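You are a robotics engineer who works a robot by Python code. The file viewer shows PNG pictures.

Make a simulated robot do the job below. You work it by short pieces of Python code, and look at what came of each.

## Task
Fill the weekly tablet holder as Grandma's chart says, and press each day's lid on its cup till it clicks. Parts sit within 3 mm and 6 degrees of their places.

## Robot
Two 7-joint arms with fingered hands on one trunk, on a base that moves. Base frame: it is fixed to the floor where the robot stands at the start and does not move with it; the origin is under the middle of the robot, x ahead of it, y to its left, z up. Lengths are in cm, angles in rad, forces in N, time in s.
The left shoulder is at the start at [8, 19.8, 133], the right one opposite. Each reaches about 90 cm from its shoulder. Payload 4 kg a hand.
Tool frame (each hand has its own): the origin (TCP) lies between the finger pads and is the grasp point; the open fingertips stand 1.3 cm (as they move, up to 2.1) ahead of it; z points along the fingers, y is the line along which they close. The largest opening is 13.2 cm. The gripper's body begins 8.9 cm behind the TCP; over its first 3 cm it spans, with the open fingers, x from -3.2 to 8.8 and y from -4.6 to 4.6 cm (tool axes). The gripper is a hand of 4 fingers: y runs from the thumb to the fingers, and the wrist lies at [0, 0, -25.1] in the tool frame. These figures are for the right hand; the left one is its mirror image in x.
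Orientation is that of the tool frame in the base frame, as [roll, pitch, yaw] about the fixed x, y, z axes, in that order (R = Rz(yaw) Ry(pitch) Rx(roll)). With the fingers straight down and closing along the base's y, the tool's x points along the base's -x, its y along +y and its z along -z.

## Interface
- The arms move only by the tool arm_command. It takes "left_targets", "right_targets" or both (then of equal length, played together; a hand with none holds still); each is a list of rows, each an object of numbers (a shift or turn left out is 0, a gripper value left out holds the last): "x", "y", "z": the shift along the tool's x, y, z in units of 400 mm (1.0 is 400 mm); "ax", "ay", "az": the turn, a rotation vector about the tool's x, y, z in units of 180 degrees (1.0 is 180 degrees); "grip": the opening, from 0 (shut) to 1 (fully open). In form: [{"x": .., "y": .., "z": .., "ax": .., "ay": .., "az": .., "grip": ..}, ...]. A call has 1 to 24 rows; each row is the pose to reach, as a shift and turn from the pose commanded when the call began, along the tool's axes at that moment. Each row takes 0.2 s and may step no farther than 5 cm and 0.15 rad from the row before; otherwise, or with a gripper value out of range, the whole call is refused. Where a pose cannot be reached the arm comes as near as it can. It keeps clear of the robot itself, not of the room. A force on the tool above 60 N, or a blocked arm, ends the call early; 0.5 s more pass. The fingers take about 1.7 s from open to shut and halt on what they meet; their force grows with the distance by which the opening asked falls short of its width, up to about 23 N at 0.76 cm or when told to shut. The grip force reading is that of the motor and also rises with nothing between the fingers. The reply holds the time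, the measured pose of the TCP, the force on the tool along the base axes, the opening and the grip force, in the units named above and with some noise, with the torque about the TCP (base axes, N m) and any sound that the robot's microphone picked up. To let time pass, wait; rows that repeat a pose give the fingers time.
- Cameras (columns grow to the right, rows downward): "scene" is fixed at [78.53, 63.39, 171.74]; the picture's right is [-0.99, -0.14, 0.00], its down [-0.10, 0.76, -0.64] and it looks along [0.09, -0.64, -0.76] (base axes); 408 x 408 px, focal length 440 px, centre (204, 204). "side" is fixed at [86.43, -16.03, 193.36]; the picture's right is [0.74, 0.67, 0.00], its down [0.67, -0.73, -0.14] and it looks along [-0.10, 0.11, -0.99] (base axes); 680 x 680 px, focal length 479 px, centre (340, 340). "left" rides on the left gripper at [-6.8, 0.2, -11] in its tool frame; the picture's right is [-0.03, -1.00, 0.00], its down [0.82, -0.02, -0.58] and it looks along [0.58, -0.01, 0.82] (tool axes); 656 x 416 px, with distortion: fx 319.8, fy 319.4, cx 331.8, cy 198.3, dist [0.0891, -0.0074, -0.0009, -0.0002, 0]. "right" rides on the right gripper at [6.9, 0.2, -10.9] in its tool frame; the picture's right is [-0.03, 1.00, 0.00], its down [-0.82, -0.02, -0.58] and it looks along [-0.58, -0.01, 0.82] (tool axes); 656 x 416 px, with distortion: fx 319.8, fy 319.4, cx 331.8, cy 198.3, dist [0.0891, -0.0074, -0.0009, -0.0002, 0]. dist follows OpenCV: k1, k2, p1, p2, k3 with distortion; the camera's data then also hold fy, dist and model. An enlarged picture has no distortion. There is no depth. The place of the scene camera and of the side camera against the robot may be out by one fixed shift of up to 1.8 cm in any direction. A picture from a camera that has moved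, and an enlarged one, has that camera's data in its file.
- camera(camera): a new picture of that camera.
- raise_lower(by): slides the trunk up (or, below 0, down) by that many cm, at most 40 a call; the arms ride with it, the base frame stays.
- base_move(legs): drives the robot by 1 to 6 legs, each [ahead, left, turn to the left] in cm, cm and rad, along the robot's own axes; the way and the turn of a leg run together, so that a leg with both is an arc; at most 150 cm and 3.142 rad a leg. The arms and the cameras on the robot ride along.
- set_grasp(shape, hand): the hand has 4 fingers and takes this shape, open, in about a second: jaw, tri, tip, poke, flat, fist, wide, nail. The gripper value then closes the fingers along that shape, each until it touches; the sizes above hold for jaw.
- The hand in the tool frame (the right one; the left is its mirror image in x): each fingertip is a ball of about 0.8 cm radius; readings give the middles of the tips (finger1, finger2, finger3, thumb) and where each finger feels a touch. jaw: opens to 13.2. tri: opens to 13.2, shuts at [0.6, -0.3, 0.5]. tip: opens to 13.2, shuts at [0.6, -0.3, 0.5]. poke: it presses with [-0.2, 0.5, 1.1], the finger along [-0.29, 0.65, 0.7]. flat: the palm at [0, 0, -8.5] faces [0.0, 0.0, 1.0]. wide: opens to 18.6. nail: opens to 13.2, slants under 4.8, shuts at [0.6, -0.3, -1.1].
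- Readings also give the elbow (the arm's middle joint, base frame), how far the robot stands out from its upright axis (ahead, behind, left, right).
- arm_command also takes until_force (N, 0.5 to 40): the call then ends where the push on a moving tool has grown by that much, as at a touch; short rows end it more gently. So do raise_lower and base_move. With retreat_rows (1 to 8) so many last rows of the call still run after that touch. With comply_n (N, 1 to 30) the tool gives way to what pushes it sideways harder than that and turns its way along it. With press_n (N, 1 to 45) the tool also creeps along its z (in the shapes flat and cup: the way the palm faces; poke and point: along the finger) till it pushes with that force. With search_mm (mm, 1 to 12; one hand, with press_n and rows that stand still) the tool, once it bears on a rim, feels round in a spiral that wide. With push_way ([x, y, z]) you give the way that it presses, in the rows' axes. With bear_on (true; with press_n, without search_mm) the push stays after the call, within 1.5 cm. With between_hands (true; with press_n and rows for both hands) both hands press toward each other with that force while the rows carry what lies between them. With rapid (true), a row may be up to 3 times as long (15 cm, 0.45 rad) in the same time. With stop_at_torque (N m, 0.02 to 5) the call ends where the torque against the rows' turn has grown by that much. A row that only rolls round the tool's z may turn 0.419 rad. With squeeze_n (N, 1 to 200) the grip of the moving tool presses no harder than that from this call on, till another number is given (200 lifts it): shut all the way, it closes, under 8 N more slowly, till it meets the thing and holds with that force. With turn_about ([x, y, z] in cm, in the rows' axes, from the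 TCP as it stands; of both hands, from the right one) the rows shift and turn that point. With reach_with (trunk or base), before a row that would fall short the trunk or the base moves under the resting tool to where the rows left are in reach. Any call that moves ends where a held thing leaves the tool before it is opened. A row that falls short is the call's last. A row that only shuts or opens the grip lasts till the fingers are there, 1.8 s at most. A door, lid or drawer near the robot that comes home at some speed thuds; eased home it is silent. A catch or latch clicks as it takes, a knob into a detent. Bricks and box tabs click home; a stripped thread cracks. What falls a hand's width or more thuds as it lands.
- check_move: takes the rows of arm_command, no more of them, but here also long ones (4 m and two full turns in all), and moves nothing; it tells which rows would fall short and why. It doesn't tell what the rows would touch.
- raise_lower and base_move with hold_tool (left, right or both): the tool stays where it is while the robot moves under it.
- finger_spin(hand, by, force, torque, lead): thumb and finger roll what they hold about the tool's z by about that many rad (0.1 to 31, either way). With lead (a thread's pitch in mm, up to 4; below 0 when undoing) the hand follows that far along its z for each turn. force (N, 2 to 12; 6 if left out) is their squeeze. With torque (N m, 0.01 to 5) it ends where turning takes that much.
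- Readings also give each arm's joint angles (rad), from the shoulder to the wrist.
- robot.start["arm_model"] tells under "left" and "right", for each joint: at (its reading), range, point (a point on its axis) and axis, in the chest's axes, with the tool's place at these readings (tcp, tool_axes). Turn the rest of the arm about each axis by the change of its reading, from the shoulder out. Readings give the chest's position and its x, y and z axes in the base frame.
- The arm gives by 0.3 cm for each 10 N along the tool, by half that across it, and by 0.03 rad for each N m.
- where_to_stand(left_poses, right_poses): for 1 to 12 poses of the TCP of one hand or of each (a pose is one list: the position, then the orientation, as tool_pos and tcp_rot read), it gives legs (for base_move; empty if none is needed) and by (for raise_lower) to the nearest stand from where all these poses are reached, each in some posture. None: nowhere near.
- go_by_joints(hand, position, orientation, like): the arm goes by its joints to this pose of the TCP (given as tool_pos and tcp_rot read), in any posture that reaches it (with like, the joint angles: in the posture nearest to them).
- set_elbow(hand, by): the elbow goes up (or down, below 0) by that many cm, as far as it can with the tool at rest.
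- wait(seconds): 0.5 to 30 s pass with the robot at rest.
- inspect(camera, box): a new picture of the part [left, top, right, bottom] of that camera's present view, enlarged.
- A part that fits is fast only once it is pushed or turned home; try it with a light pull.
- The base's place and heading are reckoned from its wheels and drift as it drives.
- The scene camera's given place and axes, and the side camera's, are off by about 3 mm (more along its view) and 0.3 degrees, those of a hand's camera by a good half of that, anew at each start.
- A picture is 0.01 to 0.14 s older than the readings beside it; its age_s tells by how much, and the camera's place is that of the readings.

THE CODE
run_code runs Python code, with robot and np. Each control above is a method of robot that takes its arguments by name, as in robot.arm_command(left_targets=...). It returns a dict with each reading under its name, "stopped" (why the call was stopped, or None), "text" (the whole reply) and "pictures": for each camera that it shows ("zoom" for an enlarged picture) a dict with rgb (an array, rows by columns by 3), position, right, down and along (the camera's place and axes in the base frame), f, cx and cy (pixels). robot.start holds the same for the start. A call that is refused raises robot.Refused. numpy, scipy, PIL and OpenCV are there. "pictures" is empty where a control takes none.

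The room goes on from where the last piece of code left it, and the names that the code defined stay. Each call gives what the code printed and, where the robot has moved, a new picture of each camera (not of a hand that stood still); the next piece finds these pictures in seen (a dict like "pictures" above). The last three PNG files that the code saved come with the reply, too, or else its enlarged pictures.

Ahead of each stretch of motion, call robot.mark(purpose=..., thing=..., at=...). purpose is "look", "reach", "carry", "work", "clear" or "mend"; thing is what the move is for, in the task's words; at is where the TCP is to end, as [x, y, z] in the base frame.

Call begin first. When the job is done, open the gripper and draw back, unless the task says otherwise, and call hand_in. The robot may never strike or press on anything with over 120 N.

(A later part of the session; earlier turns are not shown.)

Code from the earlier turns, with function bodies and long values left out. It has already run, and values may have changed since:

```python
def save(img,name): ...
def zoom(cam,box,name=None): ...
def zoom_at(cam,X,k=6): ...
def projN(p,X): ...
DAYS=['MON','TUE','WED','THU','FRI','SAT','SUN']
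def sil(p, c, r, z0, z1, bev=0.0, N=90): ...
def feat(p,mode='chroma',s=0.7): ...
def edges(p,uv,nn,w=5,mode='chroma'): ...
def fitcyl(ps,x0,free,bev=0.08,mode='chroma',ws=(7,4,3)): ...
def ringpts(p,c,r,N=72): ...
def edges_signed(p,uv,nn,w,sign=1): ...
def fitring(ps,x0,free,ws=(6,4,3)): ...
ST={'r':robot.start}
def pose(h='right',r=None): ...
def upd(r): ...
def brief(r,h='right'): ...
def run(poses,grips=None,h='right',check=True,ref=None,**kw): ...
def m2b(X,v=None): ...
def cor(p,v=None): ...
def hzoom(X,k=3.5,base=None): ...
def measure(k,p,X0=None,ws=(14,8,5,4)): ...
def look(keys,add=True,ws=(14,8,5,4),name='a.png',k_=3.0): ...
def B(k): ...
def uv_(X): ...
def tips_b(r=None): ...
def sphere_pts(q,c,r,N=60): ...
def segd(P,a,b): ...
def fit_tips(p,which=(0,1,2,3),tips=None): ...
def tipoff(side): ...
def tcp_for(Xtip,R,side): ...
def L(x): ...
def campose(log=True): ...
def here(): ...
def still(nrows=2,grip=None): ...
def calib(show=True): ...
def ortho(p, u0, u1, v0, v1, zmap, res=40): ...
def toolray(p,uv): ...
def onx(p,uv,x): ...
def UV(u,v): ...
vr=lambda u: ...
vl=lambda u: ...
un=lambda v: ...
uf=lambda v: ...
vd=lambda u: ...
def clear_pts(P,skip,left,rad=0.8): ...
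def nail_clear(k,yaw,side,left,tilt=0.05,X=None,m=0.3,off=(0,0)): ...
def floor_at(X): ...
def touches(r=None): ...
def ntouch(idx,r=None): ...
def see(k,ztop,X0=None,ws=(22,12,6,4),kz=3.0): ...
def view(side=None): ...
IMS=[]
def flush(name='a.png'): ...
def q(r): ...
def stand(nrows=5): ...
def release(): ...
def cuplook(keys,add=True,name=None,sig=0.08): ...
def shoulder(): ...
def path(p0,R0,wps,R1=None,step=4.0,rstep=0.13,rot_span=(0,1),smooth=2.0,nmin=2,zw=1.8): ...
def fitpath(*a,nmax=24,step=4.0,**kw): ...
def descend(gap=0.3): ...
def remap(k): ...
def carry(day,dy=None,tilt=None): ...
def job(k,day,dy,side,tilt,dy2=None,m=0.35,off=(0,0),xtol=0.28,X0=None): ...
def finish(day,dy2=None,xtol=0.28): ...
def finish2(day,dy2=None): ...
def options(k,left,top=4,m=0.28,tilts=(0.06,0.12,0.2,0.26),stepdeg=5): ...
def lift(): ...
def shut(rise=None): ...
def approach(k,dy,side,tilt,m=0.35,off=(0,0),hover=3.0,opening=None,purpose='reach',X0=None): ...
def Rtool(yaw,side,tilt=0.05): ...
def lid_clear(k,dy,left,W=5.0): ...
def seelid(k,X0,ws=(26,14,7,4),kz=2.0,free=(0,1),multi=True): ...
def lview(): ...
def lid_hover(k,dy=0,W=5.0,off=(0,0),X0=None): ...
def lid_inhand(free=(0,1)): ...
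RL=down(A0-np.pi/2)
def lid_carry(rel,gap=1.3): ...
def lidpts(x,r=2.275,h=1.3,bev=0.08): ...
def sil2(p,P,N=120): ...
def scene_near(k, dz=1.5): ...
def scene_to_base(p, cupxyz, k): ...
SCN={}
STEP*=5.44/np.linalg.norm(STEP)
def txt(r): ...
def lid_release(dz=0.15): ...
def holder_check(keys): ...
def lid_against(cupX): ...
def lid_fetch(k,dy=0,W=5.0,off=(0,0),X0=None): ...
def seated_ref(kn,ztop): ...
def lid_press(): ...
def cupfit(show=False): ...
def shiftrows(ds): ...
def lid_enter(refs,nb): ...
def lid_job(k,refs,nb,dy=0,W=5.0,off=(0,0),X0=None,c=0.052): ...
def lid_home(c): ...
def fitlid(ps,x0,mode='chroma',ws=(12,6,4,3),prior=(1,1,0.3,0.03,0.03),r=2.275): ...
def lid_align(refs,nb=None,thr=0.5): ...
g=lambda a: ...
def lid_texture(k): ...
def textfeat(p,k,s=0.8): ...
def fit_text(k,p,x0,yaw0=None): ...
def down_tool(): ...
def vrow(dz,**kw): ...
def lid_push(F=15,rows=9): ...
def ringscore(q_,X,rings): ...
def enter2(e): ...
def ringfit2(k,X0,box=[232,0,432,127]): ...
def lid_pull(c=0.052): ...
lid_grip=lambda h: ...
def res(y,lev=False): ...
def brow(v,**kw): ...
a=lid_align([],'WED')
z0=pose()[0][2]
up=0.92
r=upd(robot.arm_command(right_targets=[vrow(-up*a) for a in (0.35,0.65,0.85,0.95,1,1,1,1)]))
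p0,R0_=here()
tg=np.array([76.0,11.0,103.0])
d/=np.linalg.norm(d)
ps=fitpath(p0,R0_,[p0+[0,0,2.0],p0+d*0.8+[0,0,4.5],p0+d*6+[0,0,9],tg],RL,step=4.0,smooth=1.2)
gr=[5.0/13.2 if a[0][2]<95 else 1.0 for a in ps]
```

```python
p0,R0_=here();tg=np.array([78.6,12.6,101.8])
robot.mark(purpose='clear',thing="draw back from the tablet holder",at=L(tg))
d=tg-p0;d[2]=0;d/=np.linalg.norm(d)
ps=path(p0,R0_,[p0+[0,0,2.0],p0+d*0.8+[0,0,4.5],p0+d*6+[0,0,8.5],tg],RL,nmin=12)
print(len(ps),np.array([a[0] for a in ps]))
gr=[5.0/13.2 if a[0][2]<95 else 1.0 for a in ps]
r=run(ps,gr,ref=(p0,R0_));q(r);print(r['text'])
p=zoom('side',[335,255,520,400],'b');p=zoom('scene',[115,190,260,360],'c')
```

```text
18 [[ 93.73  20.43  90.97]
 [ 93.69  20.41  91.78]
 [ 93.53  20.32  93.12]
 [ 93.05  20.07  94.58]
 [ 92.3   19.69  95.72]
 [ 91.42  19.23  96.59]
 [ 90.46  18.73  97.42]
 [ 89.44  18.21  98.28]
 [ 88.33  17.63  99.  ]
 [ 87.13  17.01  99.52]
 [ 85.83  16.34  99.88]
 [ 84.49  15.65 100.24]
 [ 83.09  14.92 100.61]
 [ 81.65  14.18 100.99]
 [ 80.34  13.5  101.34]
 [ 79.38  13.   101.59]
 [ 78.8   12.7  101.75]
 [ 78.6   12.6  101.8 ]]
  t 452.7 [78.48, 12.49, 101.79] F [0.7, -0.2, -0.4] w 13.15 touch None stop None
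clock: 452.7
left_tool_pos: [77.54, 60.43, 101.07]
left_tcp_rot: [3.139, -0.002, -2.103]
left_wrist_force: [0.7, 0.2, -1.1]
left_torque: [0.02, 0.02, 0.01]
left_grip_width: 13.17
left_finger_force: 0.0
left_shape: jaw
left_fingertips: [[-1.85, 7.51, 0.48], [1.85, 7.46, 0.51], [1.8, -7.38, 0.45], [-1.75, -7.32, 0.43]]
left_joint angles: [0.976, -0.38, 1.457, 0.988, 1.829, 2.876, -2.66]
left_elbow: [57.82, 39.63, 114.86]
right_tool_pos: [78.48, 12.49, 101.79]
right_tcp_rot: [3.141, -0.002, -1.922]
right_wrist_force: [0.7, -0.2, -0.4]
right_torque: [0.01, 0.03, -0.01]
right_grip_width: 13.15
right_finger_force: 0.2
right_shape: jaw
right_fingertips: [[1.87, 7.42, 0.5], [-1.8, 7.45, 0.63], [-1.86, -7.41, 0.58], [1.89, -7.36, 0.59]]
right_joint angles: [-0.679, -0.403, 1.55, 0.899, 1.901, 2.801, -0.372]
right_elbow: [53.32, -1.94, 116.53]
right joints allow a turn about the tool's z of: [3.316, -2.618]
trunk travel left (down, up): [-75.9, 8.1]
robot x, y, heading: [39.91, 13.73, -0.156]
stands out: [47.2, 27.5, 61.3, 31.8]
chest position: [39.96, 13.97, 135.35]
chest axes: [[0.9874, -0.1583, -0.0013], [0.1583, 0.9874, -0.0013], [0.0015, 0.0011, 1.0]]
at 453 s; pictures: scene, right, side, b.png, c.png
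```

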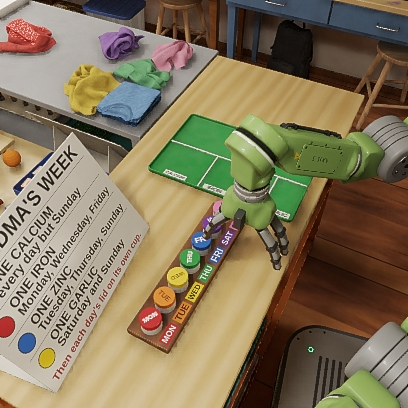

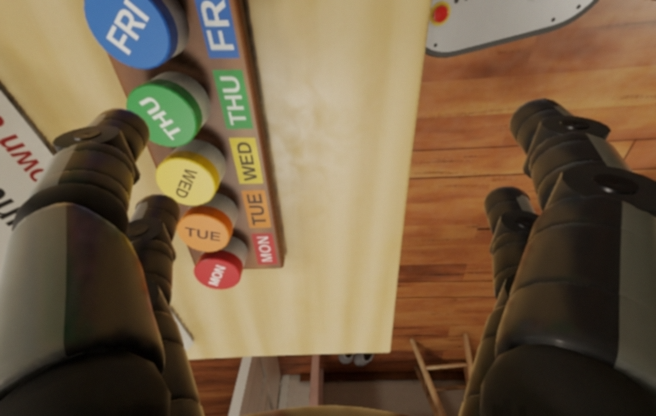

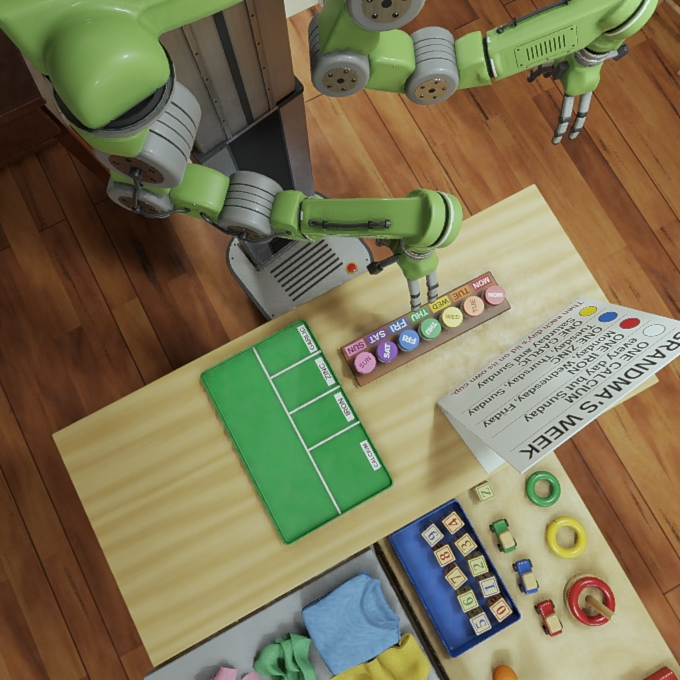

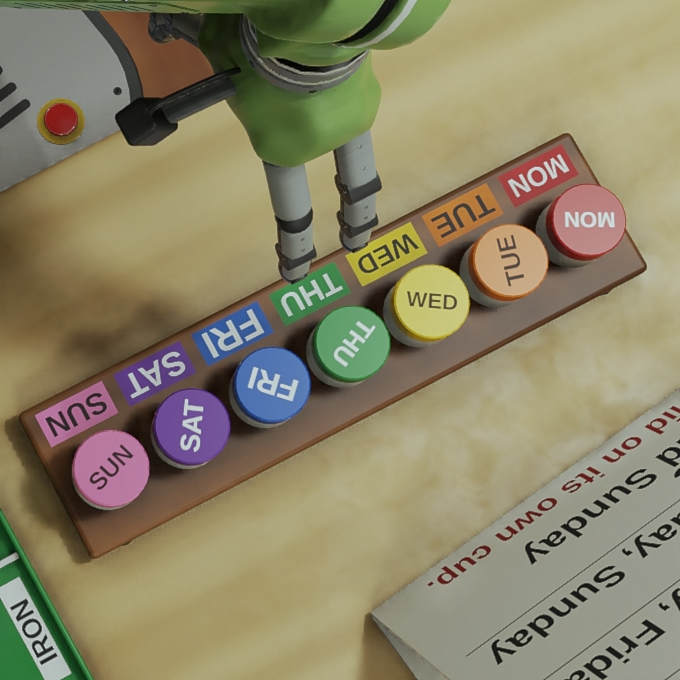

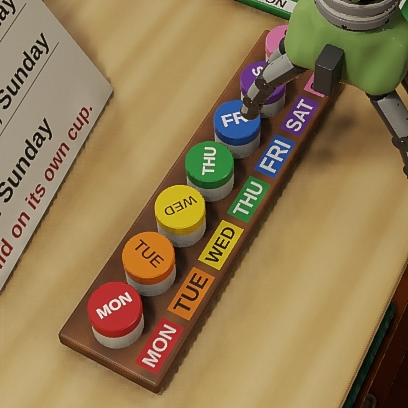

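```python
ims=[]
for box in ([130,280,200,350],[160,225,230,295]):
    ims.append(g(zoom('scene',box)['rgb']) if False else zoom('scene',box)['rgb'])
save(np.hstack(ims),'a.png')
p1=zoom('right',[150,135,300,300]);p2=zoom('right',[70,0,270,160])
save(np.vstack([(255*(a['rgb']/255.)**0.8) for a in (p1,p2)]),'b.png')
s0=robot.start['pictures']['side']['rgb'];s1=robot.camera(camera='side')['pictures']['side']['rgb']
save(np.hstack([s0[170:660,40:680],s1[170:660,40:680]]),'c.png')
# lid tops from the scene camera: equal spacing on a line means equal seating
C=[]
for i,k in enumerate(DAYS[:5]):
    X0=np.r_[SCN['TUE'][:2],SCN['TUE'][2]+0.5]+(i-1)*STEP
    ps_=zoom_at('scene',X0)
    x,sc=fitlid([ps_],X0,prior=(1,1,0.001,0.001,0.001));C.append(x[:3]);print(k,x[:3],round(sc,2))
C=np.array(C);t=np.arange(len(C));fit=np.stack([np.polyval(np.polyfit(t,C[:,j],1),t) for j in range(3)],1);print(C-fit)
```

```text
edges used [120]
MON [94.57 25.78 89.67] 0.92
   edges used [120]
TUE [92.72 20.69 89.67] 0.96
   edges used [120]
WED [90.84 15.59 89.67] 0.98
   edges used [110]
THU [88.95 10.56 89.67] 0.91
   edges used [96]
FRI [87.07  5.44 89.67] 0.98
[[-0.01  0.   -0.  ]
 [ 0.01 -0.01  0.  ]
 [ 0.01 -0.02  0.  ]
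 [-0.01  0.03 -0.  ]
 [-0.   -0.01  0.  ]]
at 453 s; pictures: a.png, b.png, c.png
```

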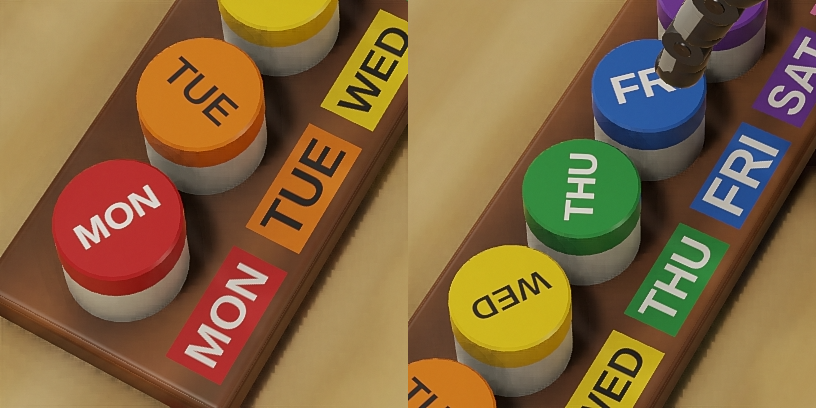

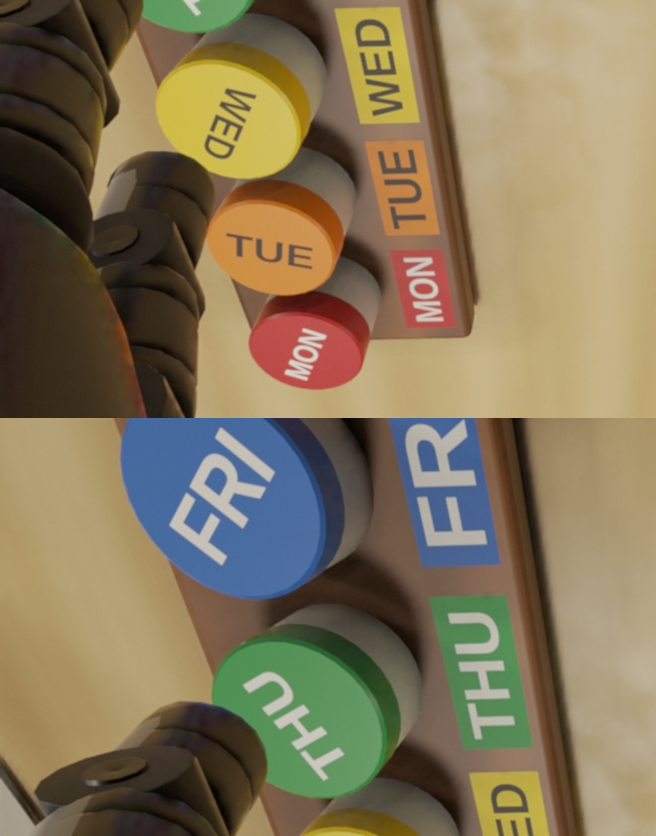

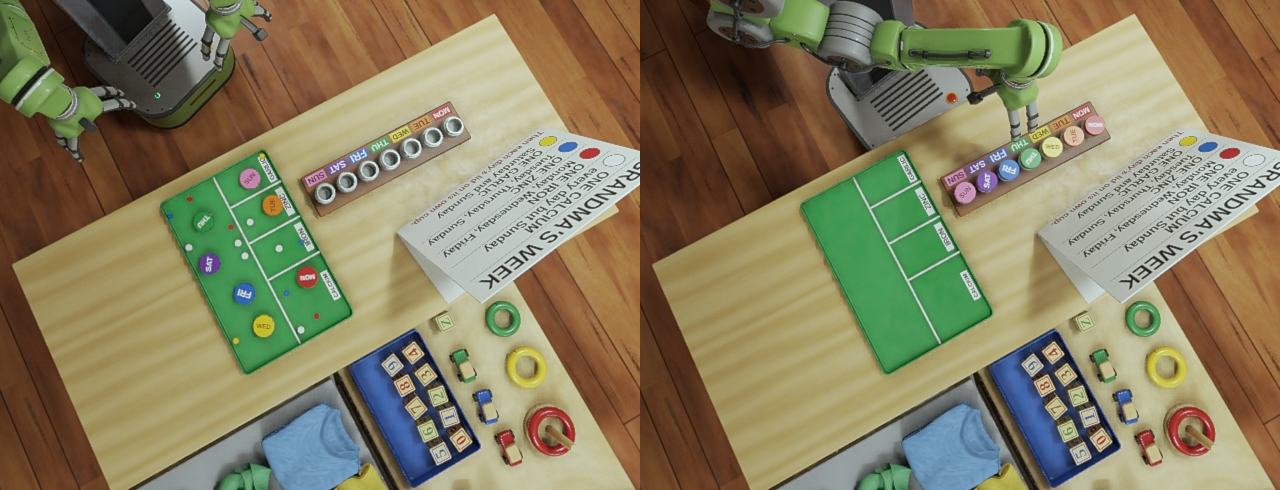

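Request:
hand_in()

```text
Handed in.
```

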